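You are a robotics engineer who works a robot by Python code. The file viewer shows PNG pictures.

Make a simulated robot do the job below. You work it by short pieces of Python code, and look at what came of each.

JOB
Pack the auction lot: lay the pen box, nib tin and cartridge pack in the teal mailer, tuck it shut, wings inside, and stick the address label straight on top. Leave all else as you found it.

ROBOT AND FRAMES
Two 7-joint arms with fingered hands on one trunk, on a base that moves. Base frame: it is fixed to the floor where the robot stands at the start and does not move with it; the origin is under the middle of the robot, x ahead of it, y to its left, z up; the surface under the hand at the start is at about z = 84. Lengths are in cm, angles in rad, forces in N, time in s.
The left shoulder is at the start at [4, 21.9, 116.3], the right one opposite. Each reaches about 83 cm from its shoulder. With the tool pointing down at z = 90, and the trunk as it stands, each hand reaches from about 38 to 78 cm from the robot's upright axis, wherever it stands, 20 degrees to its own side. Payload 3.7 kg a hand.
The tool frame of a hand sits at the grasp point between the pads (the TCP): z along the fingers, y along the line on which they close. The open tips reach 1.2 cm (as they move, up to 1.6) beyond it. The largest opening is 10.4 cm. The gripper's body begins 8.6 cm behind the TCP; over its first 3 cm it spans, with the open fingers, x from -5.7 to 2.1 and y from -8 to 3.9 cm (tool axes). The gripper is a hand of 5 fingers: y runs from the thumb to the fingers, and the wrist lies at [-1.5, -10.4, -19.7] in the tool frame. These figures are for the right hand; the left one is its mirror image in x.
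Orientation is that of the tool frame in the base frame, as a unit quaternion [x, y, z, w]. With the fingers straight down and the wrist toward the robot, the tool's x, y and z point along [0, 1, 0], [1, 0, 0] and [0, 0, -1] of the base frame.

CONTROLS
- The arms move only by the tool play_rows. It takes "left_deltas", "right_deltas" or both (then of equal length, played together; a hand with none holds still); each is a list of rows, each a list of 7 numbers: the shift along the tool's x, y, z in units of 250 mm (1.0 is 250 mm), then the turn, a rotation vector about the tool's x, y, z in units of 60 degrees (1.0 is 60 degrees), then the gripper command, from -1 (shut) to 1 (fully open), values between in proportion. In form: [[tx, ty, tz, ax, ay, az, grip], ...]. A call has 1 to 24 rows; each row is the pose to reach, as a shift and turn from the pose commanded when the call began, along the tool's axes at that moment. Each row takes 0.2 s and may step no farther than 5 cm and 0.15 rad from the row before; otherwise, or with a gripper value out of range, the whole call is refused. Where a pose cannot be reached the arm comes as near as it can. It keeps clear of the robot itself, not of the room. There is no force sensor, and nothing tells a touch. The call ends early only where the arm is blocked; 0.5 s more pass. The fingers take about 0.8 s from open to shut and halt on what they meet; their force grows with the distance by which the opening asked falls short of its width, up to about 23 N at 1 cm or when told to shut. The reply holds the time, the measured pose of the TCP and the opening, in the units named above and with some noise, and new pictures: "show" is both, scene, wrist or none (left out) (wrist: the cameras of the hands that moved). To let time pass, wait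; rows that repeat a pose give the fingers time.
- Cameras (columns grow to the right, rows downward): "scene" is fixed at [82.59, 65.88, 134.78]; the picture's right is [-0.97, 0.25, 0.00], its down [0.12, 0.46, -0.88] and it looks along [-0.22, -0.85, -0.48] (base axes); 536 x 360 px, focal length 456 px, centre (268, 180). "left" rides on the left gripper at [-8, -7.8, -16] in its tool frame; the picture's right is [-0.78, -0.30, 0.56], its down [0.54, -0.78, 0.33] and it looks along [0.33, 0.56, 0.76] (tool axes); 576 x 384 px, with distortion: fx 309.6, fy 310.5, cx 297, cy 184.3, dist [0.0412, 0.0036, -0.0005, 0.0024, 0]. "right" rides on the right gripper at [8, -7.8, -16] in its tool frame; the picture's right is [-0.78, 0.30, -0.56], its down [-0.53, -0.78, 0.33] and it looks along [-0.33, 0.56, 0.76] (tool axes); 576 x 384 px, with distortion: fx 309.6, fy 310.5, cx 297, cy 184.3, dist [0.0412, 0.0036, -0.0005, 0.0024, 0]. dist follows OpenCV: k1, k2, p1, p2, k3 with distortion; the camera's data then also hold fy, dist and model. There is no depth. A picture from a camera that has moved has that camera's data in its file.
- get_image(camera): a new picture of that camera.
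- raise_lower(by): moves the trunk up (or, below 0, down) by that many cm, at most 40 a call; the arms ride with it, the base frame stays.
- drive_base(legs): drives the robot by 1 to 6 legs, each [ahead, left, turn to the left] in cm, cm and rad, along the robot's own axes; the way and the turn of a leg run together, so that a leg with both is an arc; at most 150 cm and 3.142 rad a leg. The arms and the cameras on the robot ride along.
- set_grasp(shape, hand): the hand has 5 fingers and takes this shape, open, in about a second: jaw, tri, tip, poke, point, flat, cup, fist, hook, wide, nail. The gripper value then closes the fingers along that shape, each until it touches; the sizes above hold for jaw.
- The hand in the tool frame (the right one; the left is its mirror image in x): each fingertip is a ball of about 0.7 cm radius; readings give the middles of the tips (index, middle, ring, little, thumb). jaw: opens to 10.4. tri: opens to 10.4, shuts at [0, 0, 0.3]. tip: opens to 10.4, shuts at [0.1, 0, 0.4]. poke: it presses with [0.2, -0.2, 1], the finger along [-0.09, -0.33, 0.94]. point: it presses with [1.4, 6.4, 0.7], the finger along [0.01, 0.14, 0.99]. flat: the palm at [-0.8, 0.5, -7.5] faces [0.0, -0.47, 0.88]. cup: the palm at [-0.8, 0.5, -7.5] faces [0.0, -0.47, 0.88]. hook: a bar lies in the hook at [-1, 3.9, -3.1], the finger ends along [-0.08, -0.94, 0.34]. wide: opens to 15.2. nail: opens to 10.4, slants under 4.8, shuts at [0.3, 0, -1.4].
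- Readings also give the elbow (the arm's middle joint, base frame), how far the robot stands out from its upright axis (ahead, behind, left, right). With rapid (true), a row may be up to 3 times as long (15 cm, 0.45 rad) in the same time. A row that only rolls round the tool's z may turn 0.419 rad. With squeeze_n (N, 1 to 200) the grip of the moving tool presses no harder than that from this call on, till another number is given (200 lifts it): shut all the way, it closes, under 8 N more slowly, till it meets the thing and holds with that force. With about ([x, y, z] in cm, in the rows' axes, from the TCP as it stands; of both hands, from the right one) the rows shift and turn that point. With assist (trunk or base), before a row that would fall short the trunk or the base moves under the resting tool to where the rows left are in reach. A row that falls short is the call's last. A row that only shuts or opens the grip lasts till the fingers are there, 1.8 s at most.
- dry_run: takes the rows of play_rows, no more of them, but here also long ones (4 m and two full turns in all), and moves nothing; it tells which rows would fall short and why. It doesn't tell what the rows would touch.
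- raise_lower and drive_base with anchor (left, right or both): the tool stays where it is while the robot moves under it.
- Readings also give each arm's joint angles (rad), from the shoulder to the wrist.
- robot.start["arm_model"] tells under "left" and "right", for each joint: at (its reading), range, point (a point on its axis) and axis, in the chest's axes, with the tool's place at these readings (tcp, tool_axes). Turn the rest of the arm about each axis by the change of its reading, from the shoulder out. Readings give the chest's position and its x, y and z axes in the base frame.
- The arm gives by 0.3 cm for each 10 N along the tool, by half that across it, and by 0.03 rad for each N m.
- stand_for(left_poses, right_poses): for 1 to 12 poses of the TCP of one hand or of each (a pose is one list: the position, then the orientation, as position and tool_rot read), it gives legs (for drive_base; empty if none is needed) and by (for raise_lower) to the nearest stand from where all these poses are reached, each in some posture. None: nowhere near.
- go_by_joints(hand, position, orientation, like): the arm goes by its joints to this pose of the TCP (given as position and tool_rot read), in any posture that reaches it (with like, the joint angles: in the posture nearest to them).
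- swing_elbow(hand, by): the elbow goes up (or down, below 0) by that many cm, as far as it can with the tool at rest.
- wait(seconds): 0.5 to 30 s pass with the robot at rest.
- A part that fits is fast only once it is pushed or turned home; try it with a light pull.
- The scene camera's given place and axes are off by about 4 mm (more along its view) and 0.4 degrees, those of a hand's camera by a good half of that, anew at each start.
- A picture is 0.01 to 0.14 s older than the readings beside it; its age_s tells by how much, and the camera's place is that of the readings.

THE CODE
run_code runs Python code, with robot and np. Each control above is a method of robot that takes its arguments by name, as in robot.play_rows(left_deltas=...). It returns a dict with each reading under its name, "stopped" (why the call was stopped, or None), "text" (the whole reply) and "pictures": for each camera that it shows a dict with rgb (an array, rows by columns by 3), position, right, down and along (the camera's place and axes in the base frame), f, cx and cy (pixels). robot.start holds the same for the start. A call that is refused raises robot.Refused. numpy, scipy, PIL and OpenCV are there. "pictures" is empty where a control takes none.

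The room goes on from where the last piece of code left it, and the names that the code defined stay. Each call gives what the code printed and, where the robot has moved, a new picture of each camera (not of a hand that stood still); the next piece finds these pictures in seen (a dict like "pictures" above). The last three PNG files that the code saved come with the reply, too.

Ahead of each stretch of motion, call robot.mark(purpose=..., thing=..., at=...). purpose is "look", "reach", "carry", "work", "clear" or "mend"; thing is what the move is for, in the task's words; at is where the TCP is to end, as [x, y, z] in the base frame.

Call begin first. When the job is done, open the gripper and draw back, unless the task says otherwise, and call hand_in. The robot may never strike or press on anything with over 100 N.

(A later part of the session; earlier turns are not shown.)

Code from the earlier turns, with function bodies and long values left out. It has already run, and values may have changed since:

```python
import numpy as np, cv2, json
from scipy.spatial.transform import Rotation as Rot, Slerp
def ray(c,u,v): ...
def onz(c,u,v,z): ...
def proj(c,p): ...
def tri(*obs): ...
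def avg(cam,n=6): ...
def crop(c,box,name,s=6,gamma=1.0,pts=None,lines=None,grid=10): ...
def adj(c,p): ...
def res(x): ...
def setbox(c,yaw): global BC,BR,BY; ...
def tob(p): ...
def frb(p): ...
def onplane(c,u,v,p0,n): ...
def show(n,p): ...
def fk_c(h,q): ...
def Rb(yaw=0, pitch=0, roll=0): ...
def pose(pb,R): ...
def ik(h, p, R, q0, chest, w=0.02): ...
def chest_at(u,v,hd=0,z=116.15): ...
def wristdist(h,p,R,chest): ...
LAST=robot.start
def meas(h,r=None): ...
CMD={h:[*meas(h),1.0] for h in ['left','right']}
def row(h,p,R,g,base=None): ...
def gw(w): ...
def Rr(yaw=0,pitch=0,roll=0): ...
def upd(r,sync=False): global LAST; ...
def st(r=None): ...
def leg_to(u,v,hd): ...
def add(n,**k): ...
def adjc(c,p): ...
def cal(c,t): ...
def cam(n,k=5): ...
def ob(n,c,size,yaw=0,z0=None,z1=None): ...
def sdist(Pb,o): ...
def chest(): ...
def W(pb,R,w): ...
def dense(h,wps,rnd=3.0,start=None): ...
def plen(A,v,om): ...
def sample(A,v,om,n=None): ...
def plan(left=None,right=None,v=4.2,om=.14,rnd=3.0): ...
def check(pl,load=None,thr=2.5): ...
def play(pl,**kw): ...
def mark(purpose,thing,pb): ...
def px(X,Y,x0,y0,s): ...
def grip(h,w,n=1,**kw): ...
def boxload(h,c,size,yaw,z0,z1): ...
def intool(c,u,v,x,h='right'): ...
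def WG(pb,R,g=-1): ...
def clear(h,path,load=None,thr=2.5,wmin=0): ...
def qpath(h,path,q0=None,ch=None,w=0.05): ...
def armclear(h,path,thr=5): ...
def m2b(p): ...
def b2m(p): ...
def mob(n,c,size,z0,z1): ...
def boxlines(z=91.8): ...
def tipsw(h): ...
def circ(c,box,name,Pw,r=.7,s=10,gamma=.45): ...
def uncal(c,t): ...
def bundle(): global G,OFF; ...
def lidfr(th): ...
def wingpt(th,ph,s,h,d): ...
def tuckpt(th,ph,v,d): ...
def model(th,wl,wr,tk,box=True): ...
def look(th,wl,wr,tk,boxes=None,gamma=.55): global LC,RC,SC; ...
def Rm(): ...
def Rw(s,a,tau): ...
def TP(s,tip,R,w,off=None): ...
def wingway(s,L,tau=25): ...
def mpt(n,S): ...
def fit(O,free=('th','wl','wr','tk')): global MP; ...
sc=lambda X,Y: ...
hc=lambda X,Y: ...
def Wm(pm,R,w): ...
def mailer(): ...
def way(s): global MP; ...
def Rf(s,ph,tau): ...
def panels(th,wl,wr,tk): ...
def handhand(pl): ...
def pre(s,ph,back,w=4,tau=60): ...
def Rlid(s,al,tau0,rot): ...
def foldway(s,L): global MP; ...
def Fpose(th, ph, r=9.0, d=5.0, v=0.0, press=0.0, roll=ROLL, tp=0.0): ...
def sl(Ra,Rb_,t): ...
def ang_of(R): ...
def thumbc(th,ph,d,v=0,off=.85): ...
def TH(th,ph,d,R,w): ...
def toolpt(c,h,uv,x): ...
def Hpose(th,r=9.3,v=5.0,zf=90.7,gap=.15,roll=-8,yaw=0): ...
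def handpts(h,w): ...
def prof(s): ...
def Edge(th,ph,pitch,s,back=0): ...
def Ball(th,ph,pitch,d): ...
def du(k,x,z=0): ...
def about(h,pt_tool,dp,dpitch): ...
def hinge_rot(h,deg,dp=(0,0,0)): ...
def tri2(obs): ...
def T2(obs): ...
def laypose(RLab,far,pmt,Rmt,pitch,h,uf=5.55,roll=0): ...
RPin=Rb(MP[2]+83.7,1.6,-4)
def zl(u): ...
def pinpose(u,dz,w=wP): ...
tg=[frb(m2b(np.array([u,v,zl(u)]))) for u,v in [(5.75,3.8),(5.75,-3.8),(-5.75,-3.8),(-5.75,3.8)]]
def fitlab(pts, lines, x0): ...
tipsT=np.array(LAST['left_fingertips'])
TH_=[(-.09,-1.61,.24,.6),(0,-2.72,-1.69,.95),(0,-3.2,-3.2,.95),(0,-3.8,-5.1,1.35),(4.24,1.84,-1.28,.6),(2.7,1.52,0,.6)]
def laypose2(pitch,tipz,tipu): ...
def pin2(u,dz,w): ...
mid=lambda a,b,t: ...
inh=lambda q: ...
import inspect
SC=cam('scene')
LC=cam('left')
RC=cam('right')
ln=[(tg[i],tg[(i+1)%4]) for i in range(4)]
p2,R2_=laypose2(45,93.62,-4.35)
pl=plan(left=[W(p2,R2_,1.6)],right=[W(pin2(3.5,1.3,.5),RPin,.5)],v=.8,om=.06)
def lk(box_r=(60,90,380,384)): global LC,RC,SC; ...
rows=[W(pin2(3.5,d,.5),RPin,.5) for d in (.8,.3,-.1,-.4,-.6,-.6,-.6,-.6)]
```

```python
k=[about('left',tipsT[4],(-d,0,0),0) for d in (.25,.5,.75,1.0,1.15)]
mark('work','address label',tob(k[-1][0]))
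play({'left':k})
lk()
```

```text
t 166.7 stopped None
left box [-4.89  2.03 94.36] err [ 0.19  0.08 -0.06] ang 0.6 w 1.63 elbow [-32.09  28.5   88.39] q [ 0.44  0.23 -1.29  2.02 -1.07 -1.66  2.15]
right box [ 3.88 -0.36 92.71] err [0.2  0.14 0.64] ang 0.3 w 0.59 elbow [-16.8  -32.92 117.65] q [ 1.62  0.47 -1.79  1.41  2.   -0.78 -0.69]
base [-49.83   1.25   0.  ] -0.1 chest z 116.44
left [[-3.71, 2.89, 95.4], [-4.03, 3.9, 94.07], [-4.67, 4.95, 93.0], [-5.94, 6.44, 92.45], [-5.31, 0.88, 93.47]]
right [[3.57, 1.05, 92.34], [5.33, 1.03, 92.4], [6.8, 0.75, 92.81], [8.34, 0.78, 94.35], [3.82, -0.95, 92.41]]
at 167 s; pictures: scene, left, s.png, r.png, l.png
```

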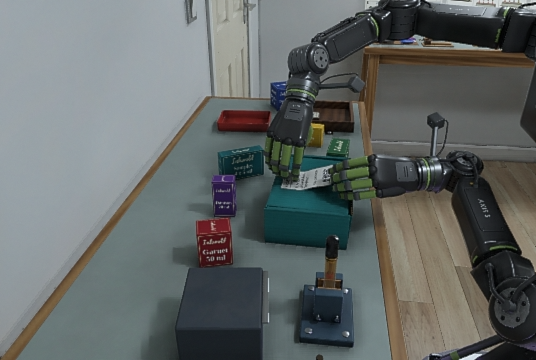

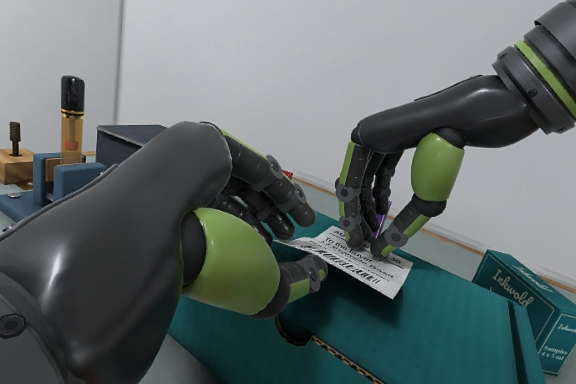

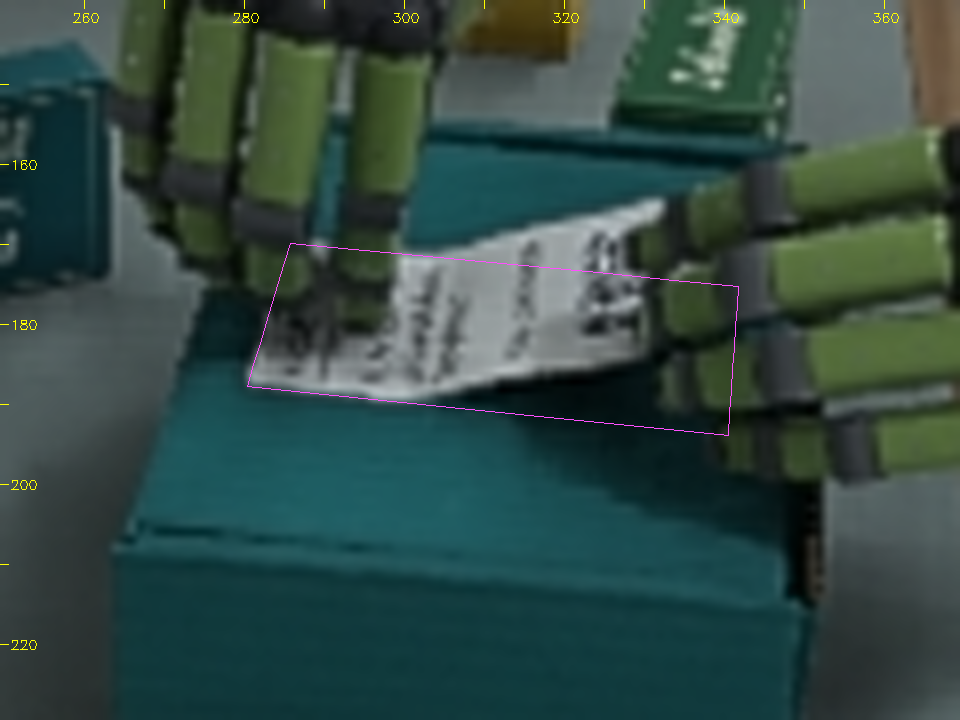

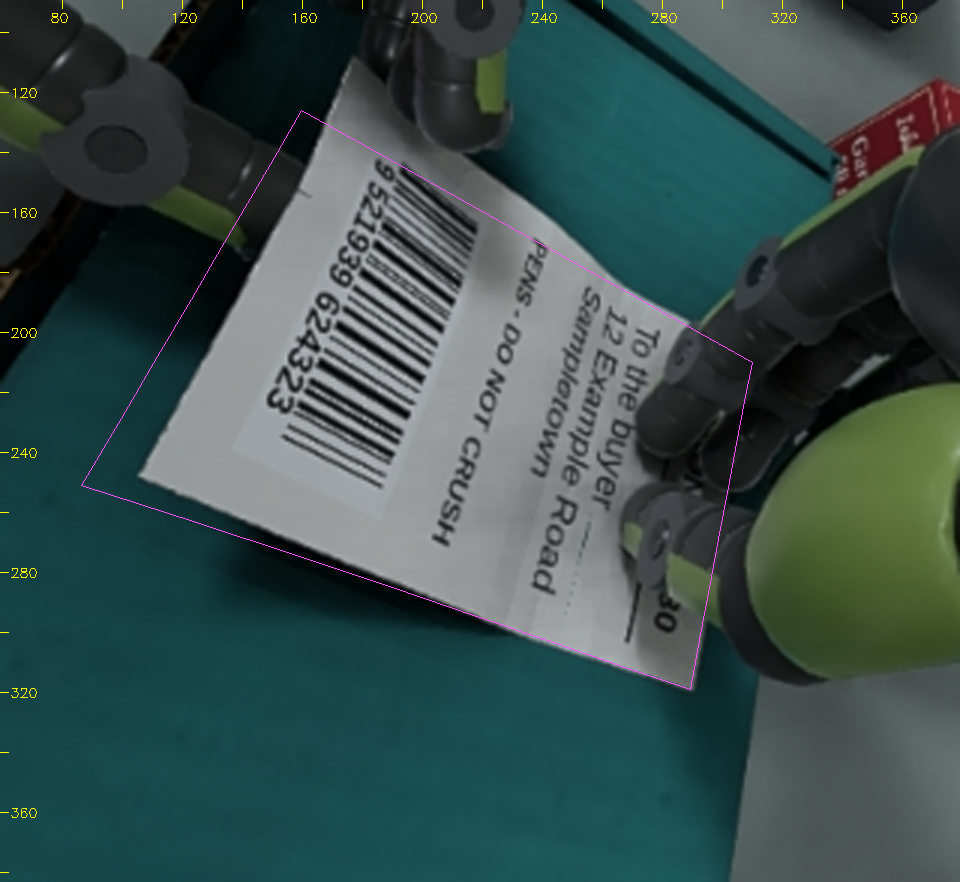

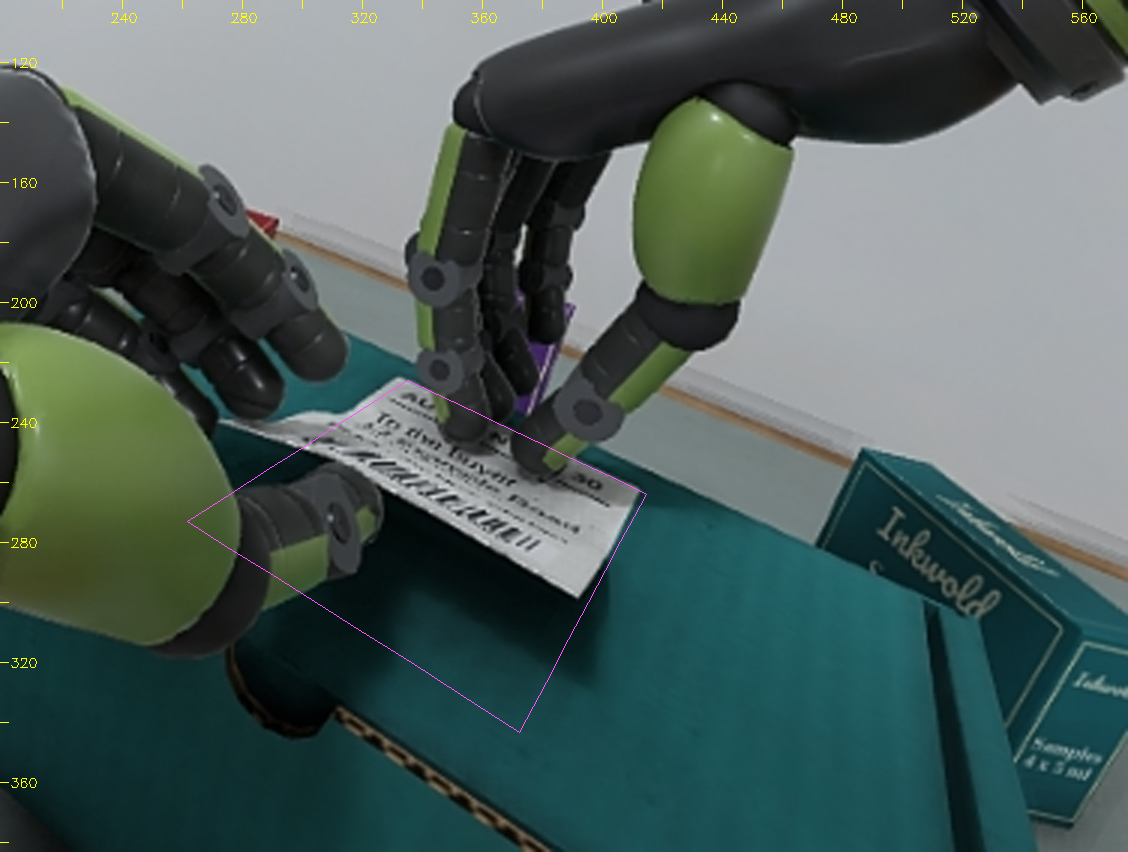

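```python
k=[about('left',tipsT[4],(-d,0,0),0) for d in (.25,.5,.75,1.0)]
mark('work','address label',tob(k[-1][0]))
play({'left':k})
lk()
```

```text
t 168.7 stopped None
left box [-6.27  2.05 94.36] err [-0.19  0.06 -0.06] ang 0.4 w 1.68 elbow [-32.65  29.04  88.05] q [ 0.42  0.23 -1.31  2.04 -1.09 -1.67  2.15]
right box [ 3.6  -0.38 92.79] err [-0.08  0.11  0.72] ang 0.2 w 0.55 elbow [-16.8  -32.92 117.65] q [ 1.62  0.47 -1.79  1.41  2.   -0.78 -0.69]
base [-49.84   1.24   0.  ] -0.1 chest z 116.4
left [[-5.09, 2.87, 95.4], [-5.41, 3.87, 94.06], [-6.05, 4.92, 92.99], [-7.32, 6.4, 92.44], [-6.71, 0.85, 93.49]]
right [[3.27, 1.09, 92.4], [5.04, 0.99, 92.47], [6.52, 0.71, 92.88], [8.06, 0.75, 94.42], [3.6, -0.96, 92.43]]
at 169 s; pictures: scene, left, s.png, r.png, l.png
```

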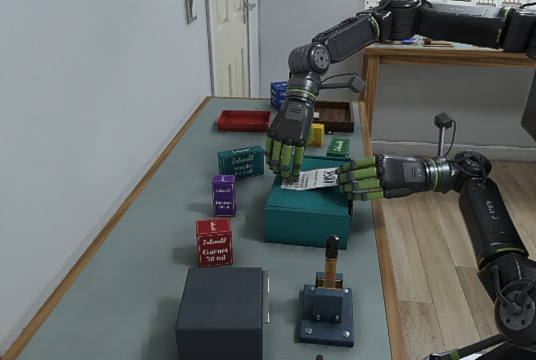

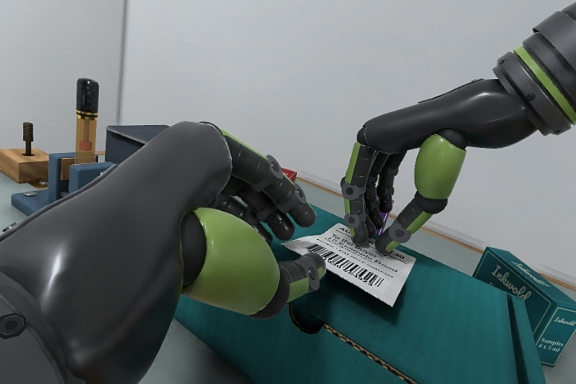

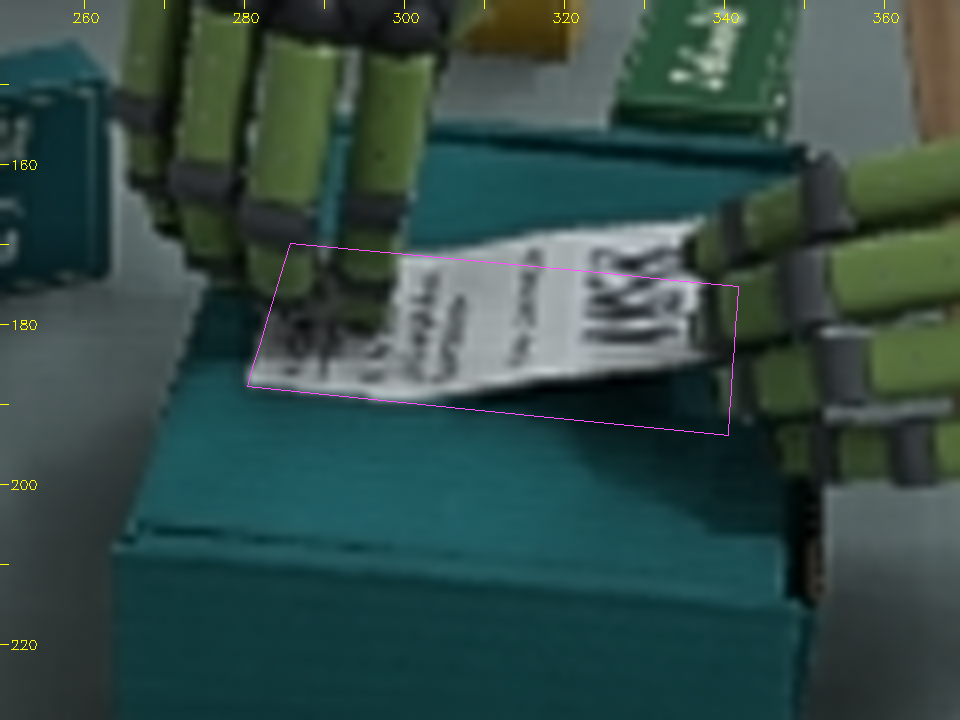

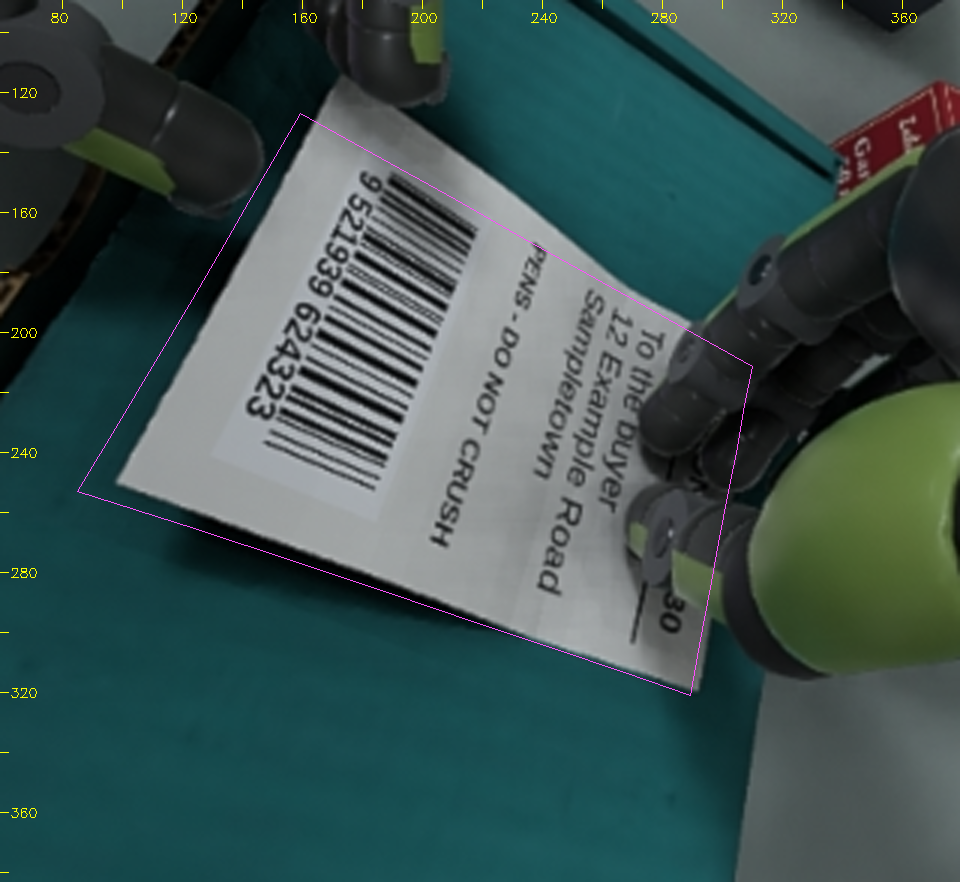

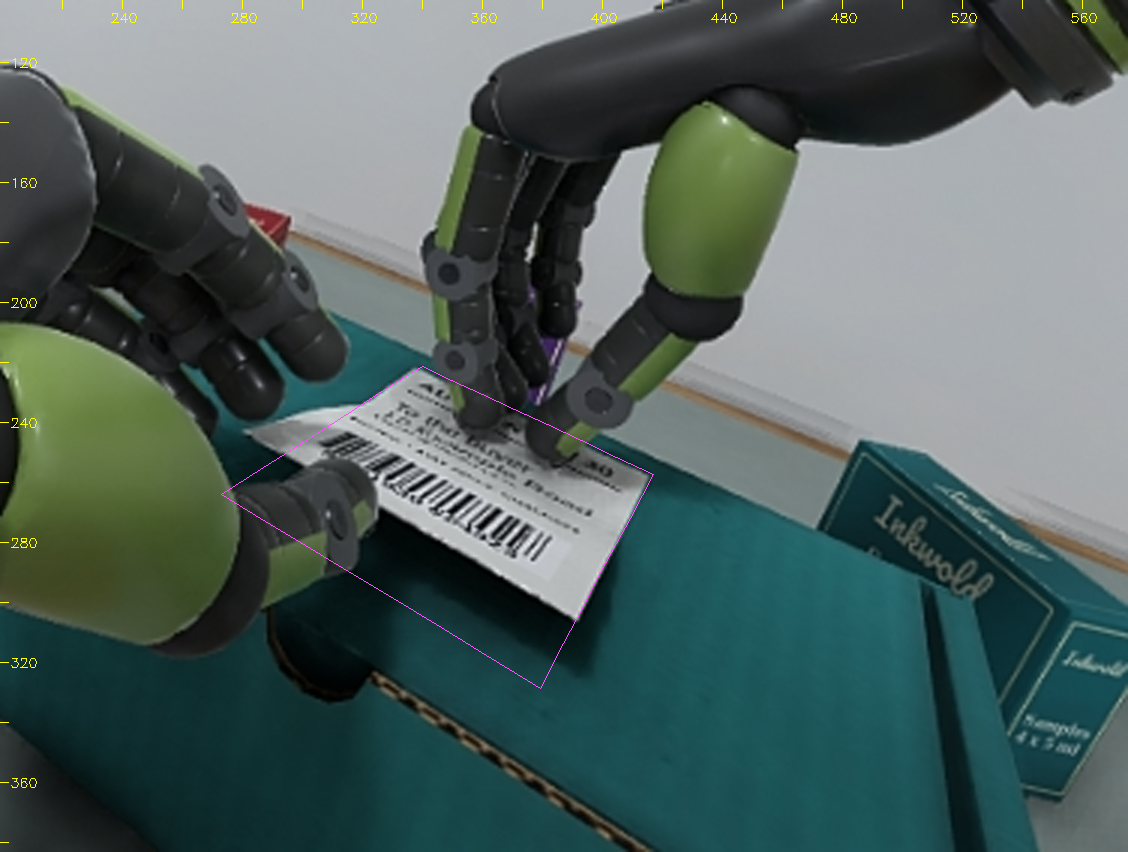

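```python
pL,RL_,_=CMD['left'];pLt=tob(pL);print(pLt,ang_of(RL_))
wl=[W(pLt+[-4,.3,1.2],RL_,1.6),W(np.array([-13.,5,99]),RL_,5),W(np.array([-18.,9,102]),RL_,10.4)]
pl=plan(left=wl,v=2.2)
check(pl)
def hop(u0,w0,u1,w1,up,dz=-.38,n=2):
    # lift, shift, press
    ks=[(u0,.25,w0),(u0+.25*(u1-u0),up*.9,w0+.35*(w1-w0)),(u0+.7*(u1-u0),up,w0+.8*(w1-w0)),(u1,up*.7,w1),(u1,.35,w1),(u1,-.05,w1),(u1,dz,w1)]+[(u1,dz,w1)]*n
    return [W(pin2(u,d,w),RPin,w) for u,d,w in ks]
r1=hop(3.5,.5,-.45,.5,1.5)
print(len(pl['left']),len(r1))
n=max(len(pl['left']),len(r1))
P2={'left':list(pl['left'])+[pl['left'][-1]]*(n-len(pl['left'])),'right':r1+[r1[-1]]*(n-len(r1))}
handhand(P2)
p,R,_=pl['left'][-1]
r2=hop(-.45,.5,-4.4,3.8,1.2)
handhand({'left':[pl['left'][-1]]*len(r2),'right':r2})
print(robot.dry_run(right_deltas=[row('right',*x) for x in r1+r2])['text'].split('fingertips')[0])
print([round(float(np.linalg.norm(x)),1) for x in []])
```

```text
[-6.08  1.99 94.42] [ 58.3  29.  -63.6]
rows 10
left clear {'front': (0.2, 0), 'lid': (0.3, 0)}
left hand would fall short: row 7, 8, 9, 10 (row 7: the arm would meet the robot's body; short by 2.1 cm and 0.0 rad; no clear posture reaches the last pose from here; it does with the base -7.1 cm ahead and 7.1 to the left; it does with the tool turned by [-0.052, -0.314, 0.419] rad about the base axes; with assist the robot looks for a place from which the rows are in reach)
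left 
10 9
hand-hand (np.float64(7.2), 0)
hand-hand (np.float64(12.2), 6)
every row is in reach
right 
[]
at 169 s; pictures: scene
```

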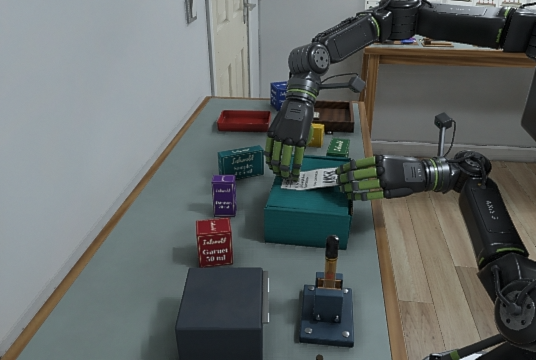

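```python
def rz(a,R): return Rot.from_euler('z',a,degrees=True).as_matrix()@R
def ry(a,R): return Rot.from_rotvec(BR@np.array([0,1.,0])*np.radians(a)).as_matrix()@R
for end,a,b in [((-14,12,101),-20,0),((-15,14,102),-28,0),((-13,14,103),-20,8),((-14,16,104),-30,10)]:
    end=np.array(end,float);Re=rz(a,ry(b,RL_))
    wl=[W(pLt+[-3.5,.5,1.6],RL_,1.6),W(pLt+(end-pLt)*[.8,.5,.65],sl(RL_,Re,.5),5),W(end,Re,10.4)]
    pl=plan(left=wl,v=2.5,om=.1)
    print(end,a,b);check(pl)
    try: print(qpath(pl) if False else '')
    except Exception as e: print(e)
    c=dict(LC);p,R,_=pl['left'][-1];pm_,Rm2=meas('left');D=R@Rm2.T
    c['position']=p+D@(np.array(LC['position'])-pm_)
    for k in('right','down','along'): c[k]=D@np.array(LC[k])
    print(proj(c,tg).round())
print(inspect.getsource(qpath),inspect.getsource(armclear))
```

```text
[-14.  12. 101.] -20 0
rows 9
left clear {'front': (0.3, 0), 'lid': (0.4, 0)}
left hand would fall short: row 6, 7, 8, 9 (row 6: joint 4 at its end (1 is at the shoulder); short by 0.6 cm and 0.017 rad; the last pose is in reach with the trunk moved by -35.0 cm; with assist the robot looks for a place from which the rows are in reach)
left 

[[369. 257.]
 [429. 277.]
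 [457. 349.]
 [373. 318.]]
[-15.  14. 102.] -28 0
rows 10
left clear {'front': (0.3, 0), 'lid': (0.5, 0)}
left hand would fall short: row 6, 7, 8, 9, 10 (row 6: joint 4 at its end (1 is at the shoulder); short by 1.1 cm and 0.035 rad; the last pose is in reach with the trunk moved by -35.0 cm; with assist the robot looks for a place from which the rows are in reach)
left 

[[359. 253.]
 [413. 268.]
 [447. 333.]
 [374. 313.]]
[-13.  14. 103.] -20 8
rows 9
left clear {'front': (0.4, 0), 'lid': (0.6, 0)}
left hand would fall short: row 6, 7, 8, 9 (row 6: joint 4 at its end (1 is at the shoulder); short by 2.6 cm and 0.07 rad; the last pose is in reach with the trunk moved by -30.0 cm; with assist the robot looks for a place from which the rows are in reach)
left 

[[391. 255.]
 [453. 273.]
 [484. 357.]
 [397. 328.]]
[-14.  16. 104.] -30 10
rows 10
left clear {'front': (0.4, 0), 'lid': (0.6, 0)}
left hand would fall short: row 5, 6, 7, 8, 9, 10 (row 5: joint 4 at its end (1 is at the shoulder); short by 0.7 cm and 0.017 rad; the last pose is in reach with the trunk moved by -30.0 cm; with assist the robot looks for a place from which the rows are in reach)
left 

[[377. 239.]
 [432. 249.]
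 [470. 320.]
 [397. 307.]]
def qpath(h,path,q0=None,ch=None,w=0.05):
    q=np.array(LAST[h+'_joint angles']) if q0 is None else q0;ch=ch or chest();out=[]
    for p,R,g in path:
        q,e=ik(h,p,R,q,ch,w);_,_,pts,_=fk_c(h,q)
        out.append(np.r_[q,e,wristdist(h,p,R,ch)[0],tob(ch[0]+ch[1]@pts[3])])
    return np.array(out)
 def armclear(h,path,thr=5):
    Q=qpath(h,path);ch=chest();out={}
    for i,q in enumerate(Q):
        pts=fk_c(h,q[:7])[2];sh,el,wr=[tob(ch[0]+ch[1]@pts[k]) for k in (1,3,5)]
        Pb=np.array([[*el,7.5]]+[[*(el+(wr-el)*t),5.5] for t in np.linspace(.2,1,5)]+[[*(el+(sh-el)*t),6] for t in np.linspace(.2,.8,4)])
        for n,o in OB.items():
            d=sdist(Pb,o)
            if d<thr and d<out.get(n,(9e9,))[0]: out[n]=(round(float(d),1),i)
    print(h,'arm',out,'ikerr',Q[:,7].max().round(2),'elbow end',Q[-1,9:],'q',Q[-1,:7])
at 169 s; pictures: scene
```

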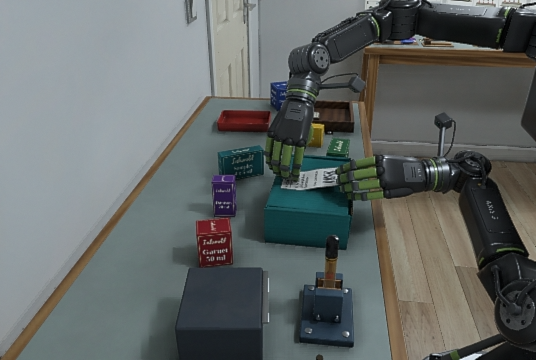

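```python
for end,a,b in [((-13,10,101),-15,-20),((-12,12,102),-15,-25),((-13,11,100),-20,-15),((-11,12,103),-10,-25)]:
    end=np.array(end,float);Re=rz(a,ry(b,RL_))
    wl=[W(pLt+[-3,.5,2.2],sl(RL_,Re,.15),1.6),W(pLt+(end-pLt)*[.8,.5,.7],sl(RL_,Re,.55),4),W(end,Re,10.4)]
    pl=plan(left=wl,v=2.5,om=.1)
    print(end,a,b);check(pl);armclear('left',pl['left'])
    print(qpath('left',pl['left'])[:,8].round(1))
    c=dict(LC);p,R,_=pl['left'][-1];pm_,Rm2=meas('left');D=R@Rm2.T
    c['position']=p+D@(np.array(LC['position'])-pm_)
    for k in('right','down','along'): c[k]=D@np.array(LC[k])
    print(proj(c,tg).round().tolist())
```

```text
[-13.  10. 101.] -15 -20
rows 8
left clear {'front': (0.4, 0), 'lid': (0.6, 0)}
every row is in reach
left 
left arm {} ikerr 0.0 elbow end [-36.39  43.62  94.1 ] q [ 0.41  0.75 -1.46  2.38 -1.4  -1.47  2.5 ]
[34.6 32.9 31.  29.2 27.8 27.1 26.7 26.6]
[[340.0, 322.0], [404.0, 356.0], [432.0, 430.0], [336.0, 375.0]]
[-12.  12. 102.] -15 -25
rows 9
left clear {'front': (0.3, 0), 'lid': (0.5, 0)}
every row is in reach
left 
left arm {} ikerr 0.0 elbow end [-36.51  45.22  95.61] q [ 0.43  0.82 -1.44  2.34 -1.45 -1.45  2.62]
[34.7 33.2 31.6 30.1 28.8 28.  27.6 27.5 27.5]
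[[346.0, 359.0], [415.0, 399.0], [458.0, 494.0], [350.0, 424.0]]
[-13.  11. 100.] -20 -15
rows 8
left clear {'front': (0.4, 0), 'lid': (0.6, 0)}
every row is in reach
left 
left arm {} ikerr 0.0 elbow end [-37.52  46.47  96.51] q [ 0.41  0.87 -1.43  2.43 -1.29 -1.36  2.55]
[34.5 32.5 30.2 28.2 26.5 25.6 25.1 25. ]
[[345.0, 295.0], [406.0, 322.0], [440.0, 391.0], [350.0, 349.0]]
[-11.  12. 103.] -10 -25
rows 9
left clear {'front': (0.4, 0), 'lid': (0.5, 0)}
every row is in reach
left 
left arm {} ikerr 0.0 elbow end [-35.63  43.5   94.34] q [ 0.44  0.75 -1.4   2.34 -1.42 -1.51  2.52]
[34.8 33.4 31.8 30.4 29.3 28.4 27.9 27.7 27.6]
[[356.0, 384.0], [433.0, 432.0], [477.0, 553.0], [352.0, 460.0]]
at 169 s; pictures: scene
```

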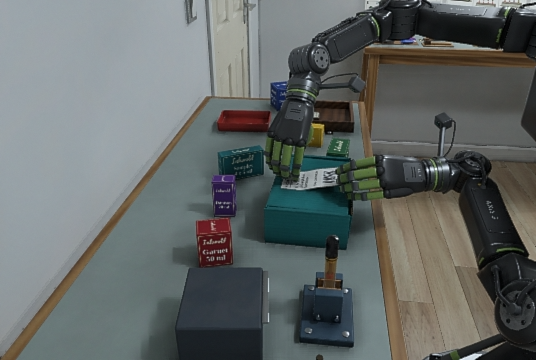

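```python
end=np.array([-12.8,10.5,99.8]);Re=rz(-17,ry(-14,RL_))
wl=[W(pLt+[-3,.5,2.2],sl(RL_,Re,.15),1.6),W(pLt+(end-pLt)*[.8,.5,.7],sl(RL_,Re,.55),4),W(end,Re,10.4)]
pl=plan(left=wl,v=2.2,om=.09)
r1=hop(3.5,.5,-.45,.5,1.5)
n=max(len(pl['left']),len(r1))
P2={'left':list(pl['left'])+[pl['left'][-1]]*(n-len(pl['left'])),'right':r1+[r1[-1]]*(n-len(r1))}
check({'left':P2['left']});handhand(P2)
mark('work','address label',pin2(-.45,-.38,.5))
play(P2)
lk((40,90,400,384))
```

```text
rows 9
left clear {'front': (0.3, 0), 'lid': (0.4, 0)}
every row is in reach
left 
hand-hand (np.float64(6.5), 3)
t 171.5 stopped None
left box [-12.73  10.59  99.95] err [0.07 0.09 0.15] ang 0.2 w 9.59 elbow [-37.04  44.88  95.22] q [ 0.39  0.81 -1.43  2.44 -1.29 -1.42  2.47]
right box [-0.2  -0.2  92.65] err [0.07 0.16 0.44] ang 0.4 w 0.55 elbow [-17.69 -34.9  118.97] q [ 1.67  0.54 -1.85  1.61  1.92 -0.7  -0.54]
base [-49.84   1.25   0.  ] -0.1 chest z 116.4
left [[-9.96, 13.38, 103.58], [-9.45, 14.65, 102.48], [-9.45, 15.73, 101.21], [-10.86, 17.39, 99.98], [-15.91, 6.57, 96.57]]
right [[-0.61, 1.03, 92.18], [1.12, 0.86, 92.33], [2.72, 0.75, 92.74], [4.26, 0.79, 94.29], [-0.2, -0.91, 92.29]]
at 172 s; pictures: scene, right, left, s.png, r.png, l.png
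```

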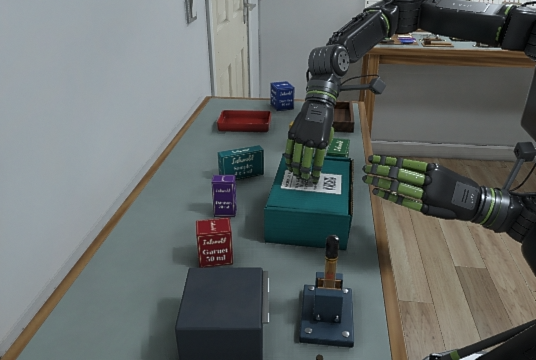

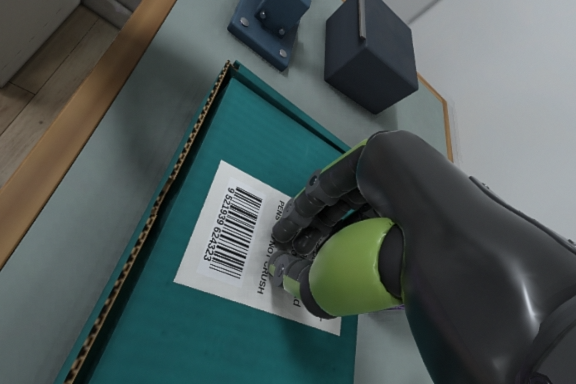

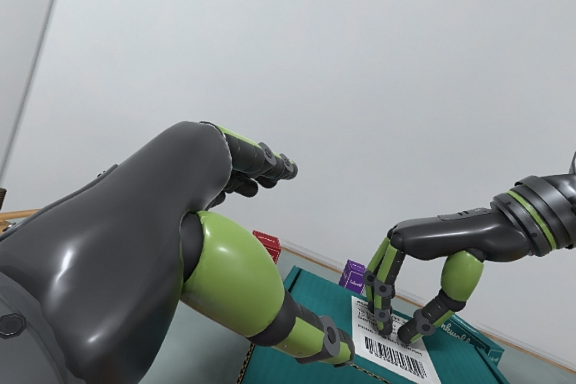

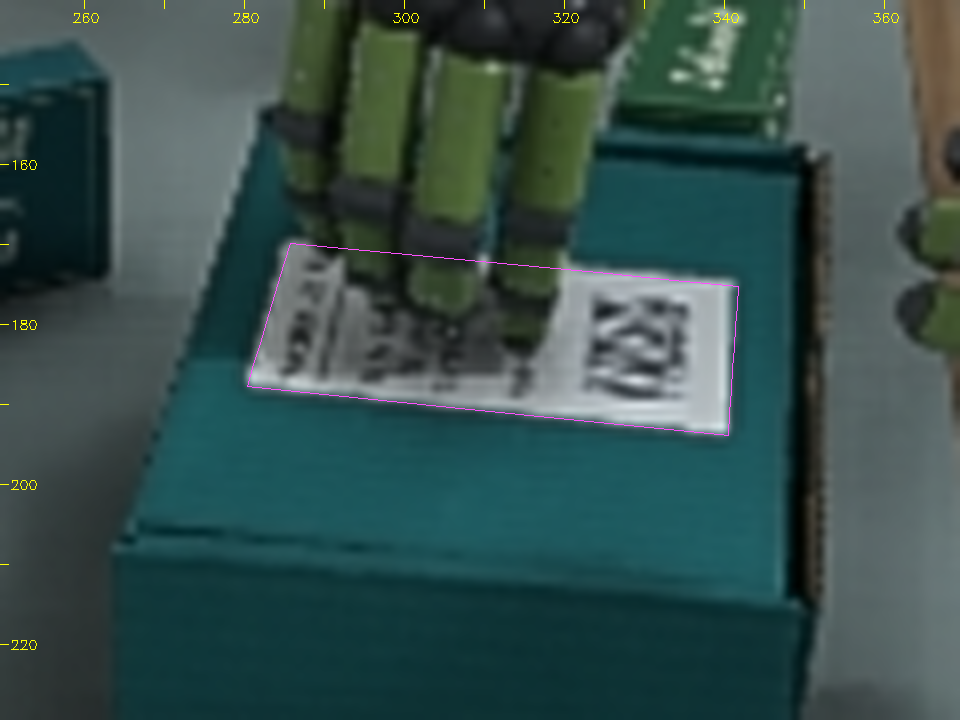

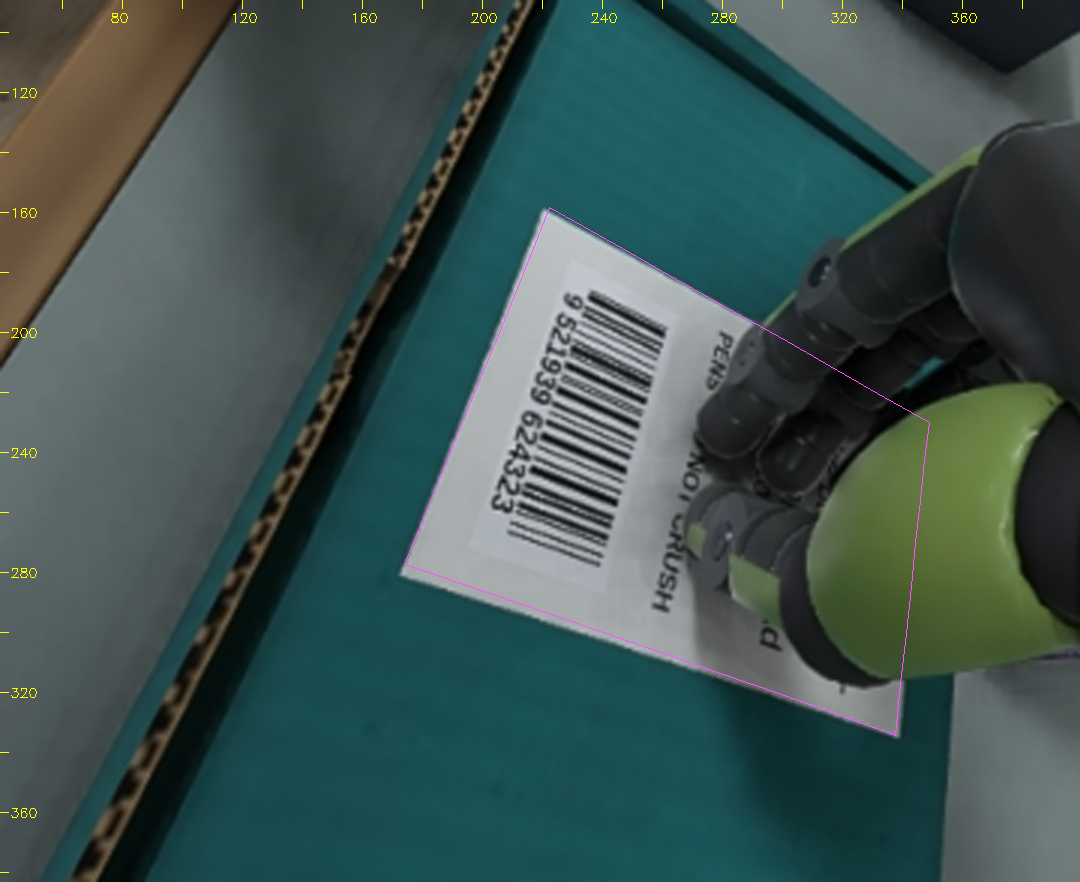

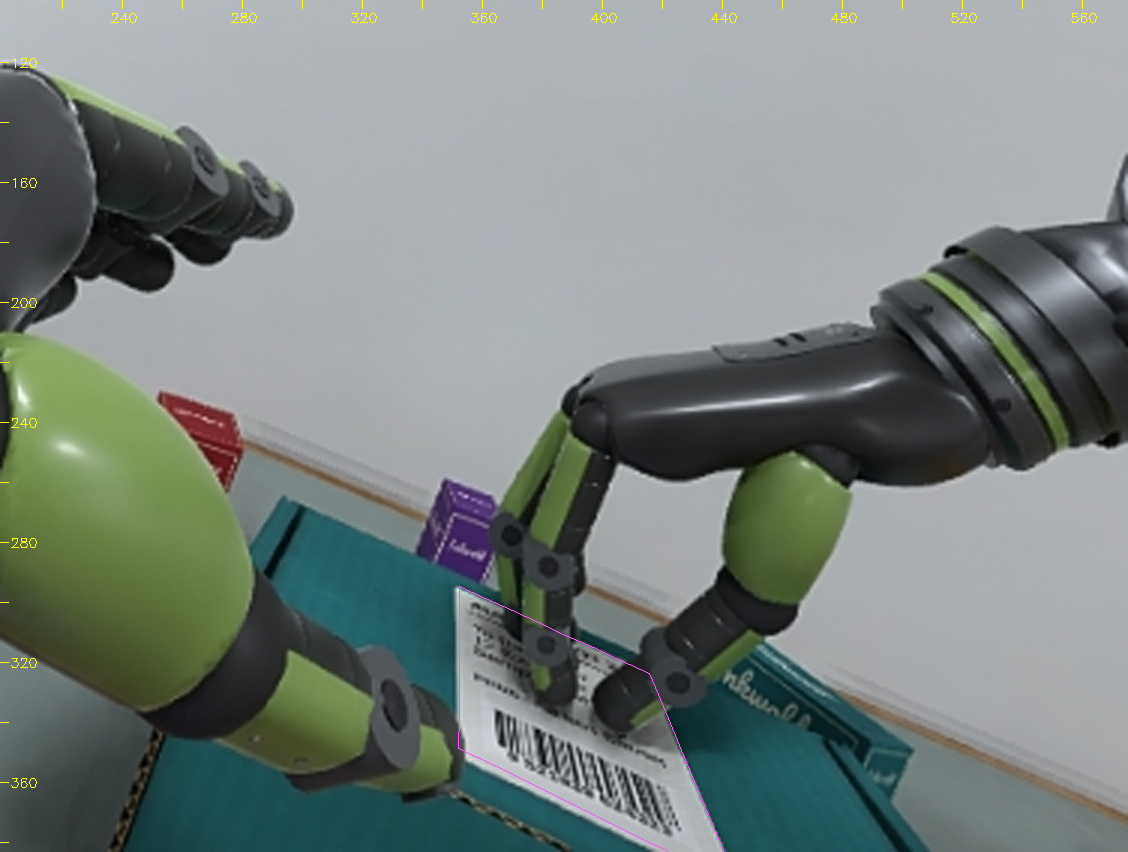

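```python
def hop2(u0,w0,u1,w1,dz=-.35,n=2,up=.8):
    ks=[(u0,.3,w0),(u0+.3*(u1-u0),up,w0+.5*(w1-w0)),(u0+.8*(u1-u0),up,w1),(u1,.45,w1),(u1,0,w1),(u1,dz,w1)]+[(u1,dz,w1)]*n
    if w0!=w1: ks.insert(3,(u1,up*.8,w1))
    return [W(pin2(u,d,w),RPin,w) for u,d,w in ks]
ra=hop2(-.45,.5,-4.2,.5)+hop2(-4.2,.5,-4.2,3.9)
print(robot.dry_run(right_deltas=[row('right',*x) for x in ra])['text'].split('fingertips')[0])
handhand({'left':[tuple(CMD['left'])]*len(ra),'right':ra})
mark('work','address label',pin2(-4.2,-.35,3.9))
play({'right':ra})
lk((120,90,480,384))
```

```text
every row is in reach
right 
hand-hand (np.float64(9.6), 13)
t 177.7 stopped None
left box [-12.71  10.6   99.92] err [0.09 0.1  0.12] ang 0.3 w 9.59 elbow [-37.04  44.88  95.22] q [ 0.39  0.81 -1.43  2.44 -1.29 -1.42  2.47]
right box [-3.96 -0.08 92.53] err [0.05 0.14 0.37] ang 0.4 w 3.76 elbow [-18.35 -36.02 119.99] q [ 1.72  0.57 -1.91  1.77  1.82 -0.64 -0.38]
base [-49.84   1.24   0.  ] -0.1 chest z 116.46
left [[-9.87, 13.51, 103.58], [-9.43, 14.66, 102.43], [-9.44, 15.74, 101.16], [-10.85, 17.56, 100.05], [-15.89, 6.57, 96.56]]
right [[-4.13, 2.72, 92.1], [-2.45, 2.58, 92.34], [-0.79, 2.44, 92.65], [0.62, 2.51, 94.08], [-4.1, -2.58, 92.17]]
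at 178 s; pictures: scene, right, s.png, r.png, l.png
```

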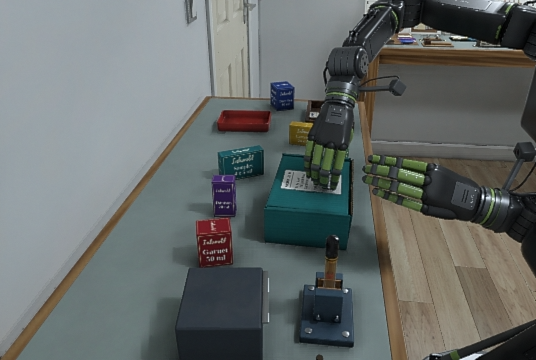

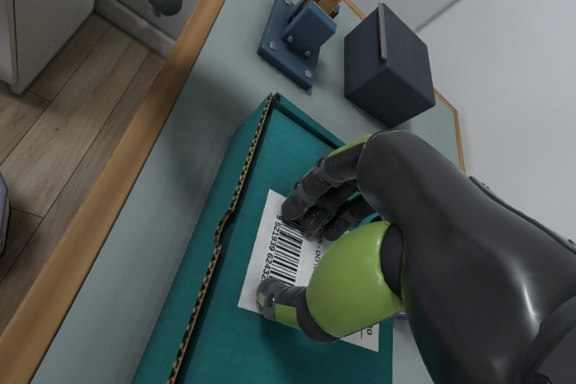

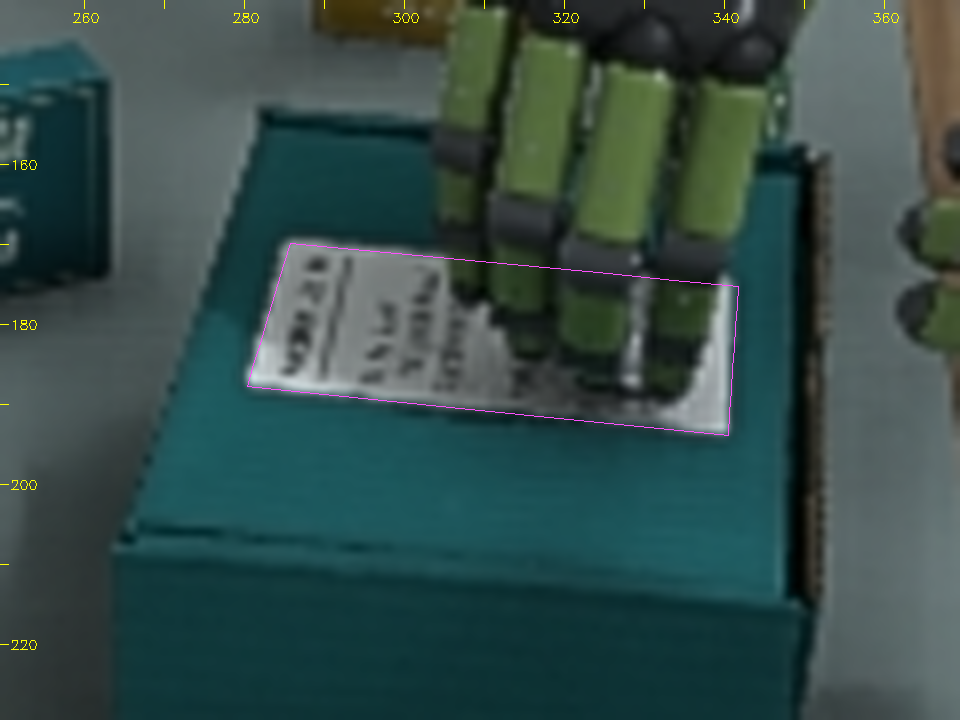

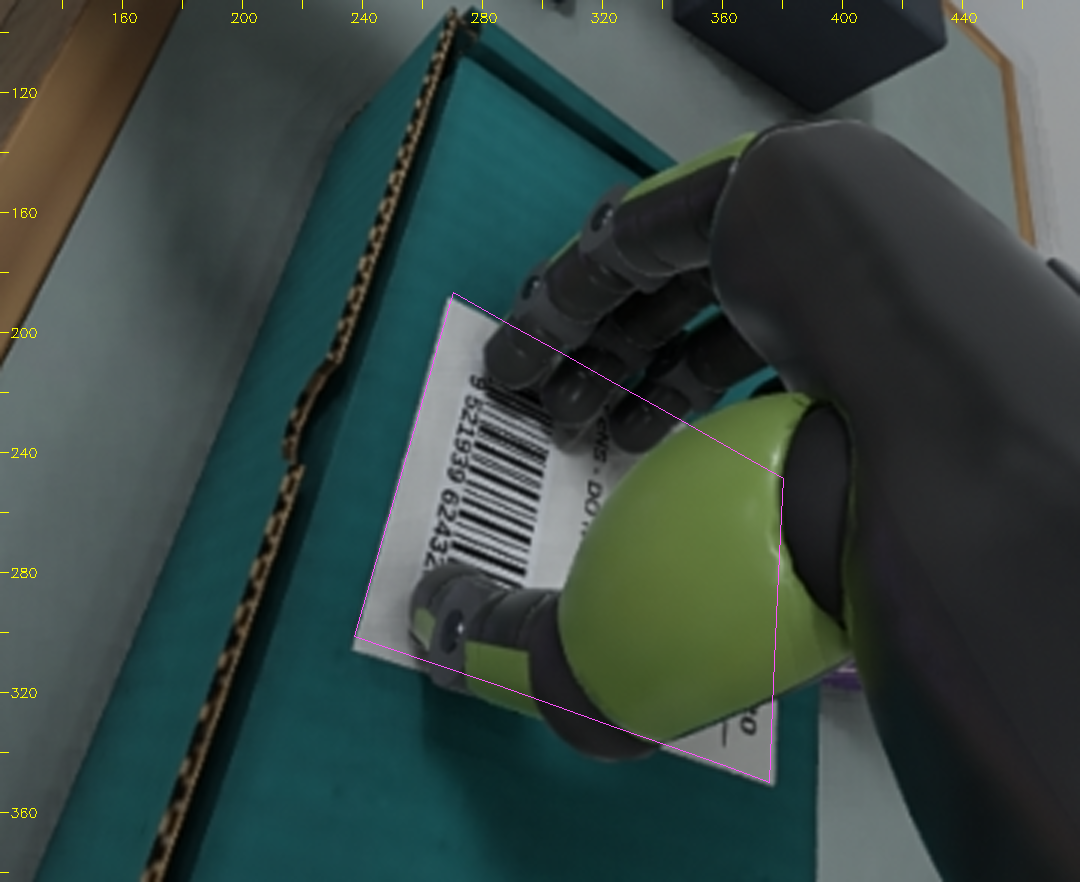

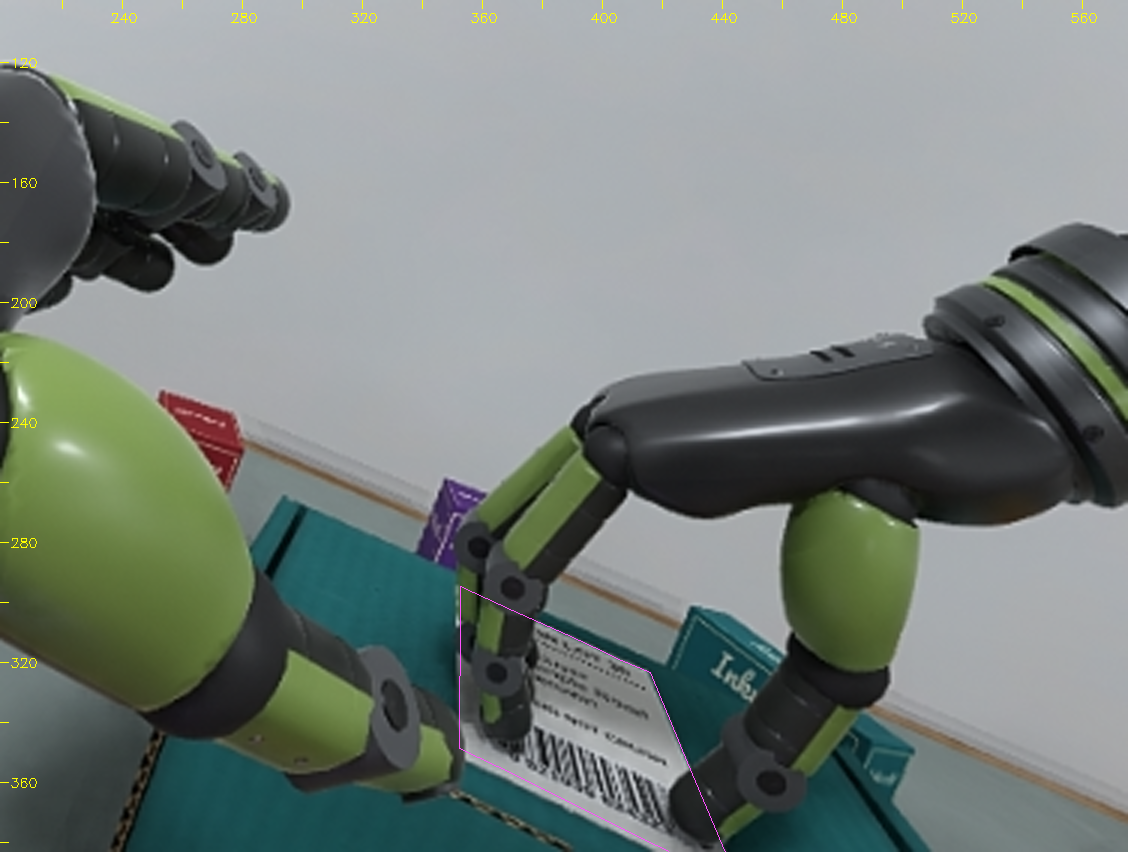

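```python
ra=hop2(-4.2,3.9,-.1,3.9,dz=-.38)+hop2(-.1,3.9,3.75,3.9,dz=-.38)
print(robot.dry_run(right_deltas=[row('right',*x) for x in ra])['text'].split('fingertips')[0])
mark('work','address label',pin2(3.75,-.38,3.9))
play({'right':ra})
lk((60,90,420,384))
# plan the retreat
pR=tob(CMD['right'][0])
for end,a in [((-2,-9,106),0),((-4,-11,106),-10),((-3,-12,108),-15)]:
    end=np.array(end,float);Re=rz(a,RPin)
    wr=[W(pR+[0,-.3,4],RPin,5),W(end,Re,10.4)]
    pl=plan(right=wr,v=2.6,om=.1);print(end,a);check(pl);armclear('right',pl['right'])
    c=dict(RC);p,R,_=pl['right'][-1];pm_,Rm2=meas('right');D=R@Rm2.T
    c['position']=p+D@(np.array(RC['position'])-pm_)
    for k in('right','down','along'): c[k]=D@np.array(RC[k])
    print(proj(c,tg).round().tolist())
```

```text
every row is in reach
right 
t 183.5 stopped None
left box [-12.71  10.61  99.93] err [0.09 0.11 0.13] ang 0.3 w 9.59 elbow [-36.67  44.82  95.29] q [ 0.4   0.81 -1.45  2.44 -1.29 -1.43  2.47]
right box [ 4.07 -0.41 92.69] err [0.14 0.09 0.39] ang 0.3 w 3.9 elbow [-16.76 -32.93 117.73] q [ 1.63  0.46 -1.8   1.39  2.02 -0.78 -0.71]
base [-49.84   1.24   0.  ] -0.1 chest z 116.48
left [[-9.96, 13.65, 103.61], [-9.43, 14.68, 102.44], [-9.43, 15.76, 101.17], [-10.85, 17.57, 100.06], [-15.89, 6.58, 96.57]]
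right [[3.9, 2.68, 92.27], [5.58, 2.54, 92.52], [7.24, 2.4, 92.83], [8.64, 2.47, 94.26], [3.93, -2.62, 92.33]]
[ -2.  -9. 106.] 0
rows 9
right clear {'back': (1.2, 0), 'lid': (0.7, 0)}
every row is in reach
right 
right arm {} ikerr 0.0 elbow end [-23.36 -41.4  123.64] q [ 1.88  0.79 -1.72  1.69  2.12 -1.02 -0.64]
[[285.0, 196.0], [270.0, 252.0], [176.0, 209.0], [203.0, 150.0]]
[ -4. -11. 106.] -10
rows 10
right clear {'back': (1.2, 0), 'lid': (0.7, 0)}
every row is in reach
right 
right arm {} ikerr 0.0 elbow end [-26.27 -43.89 124.48] q [ 1.97  0.9  -1.8   1.86  2.01 -0.93 -0.39]
[[286.0, 171.0], [281.0, 226.0], [189.0, 199.0], [203.0, 137.0]]
[ -3. -12. 108.] -15
rows 11
right clear {'back': (1.2, 0), 'lid': (0.7, 0)}
every row is in reach
right 
right arm {} ikerr 0.0 elbow end [-26.77 -43.97 125.44] q [ 2.02  0.9  -1.81  1.83  2.   -0.95 -0.32]
[[264.0, 160.0], [262.0, 213.0], [167.0, 194.0], [178.0, 132.0]]
at 187 s; pictures: scene, right, s.png, r.png, l.png
```

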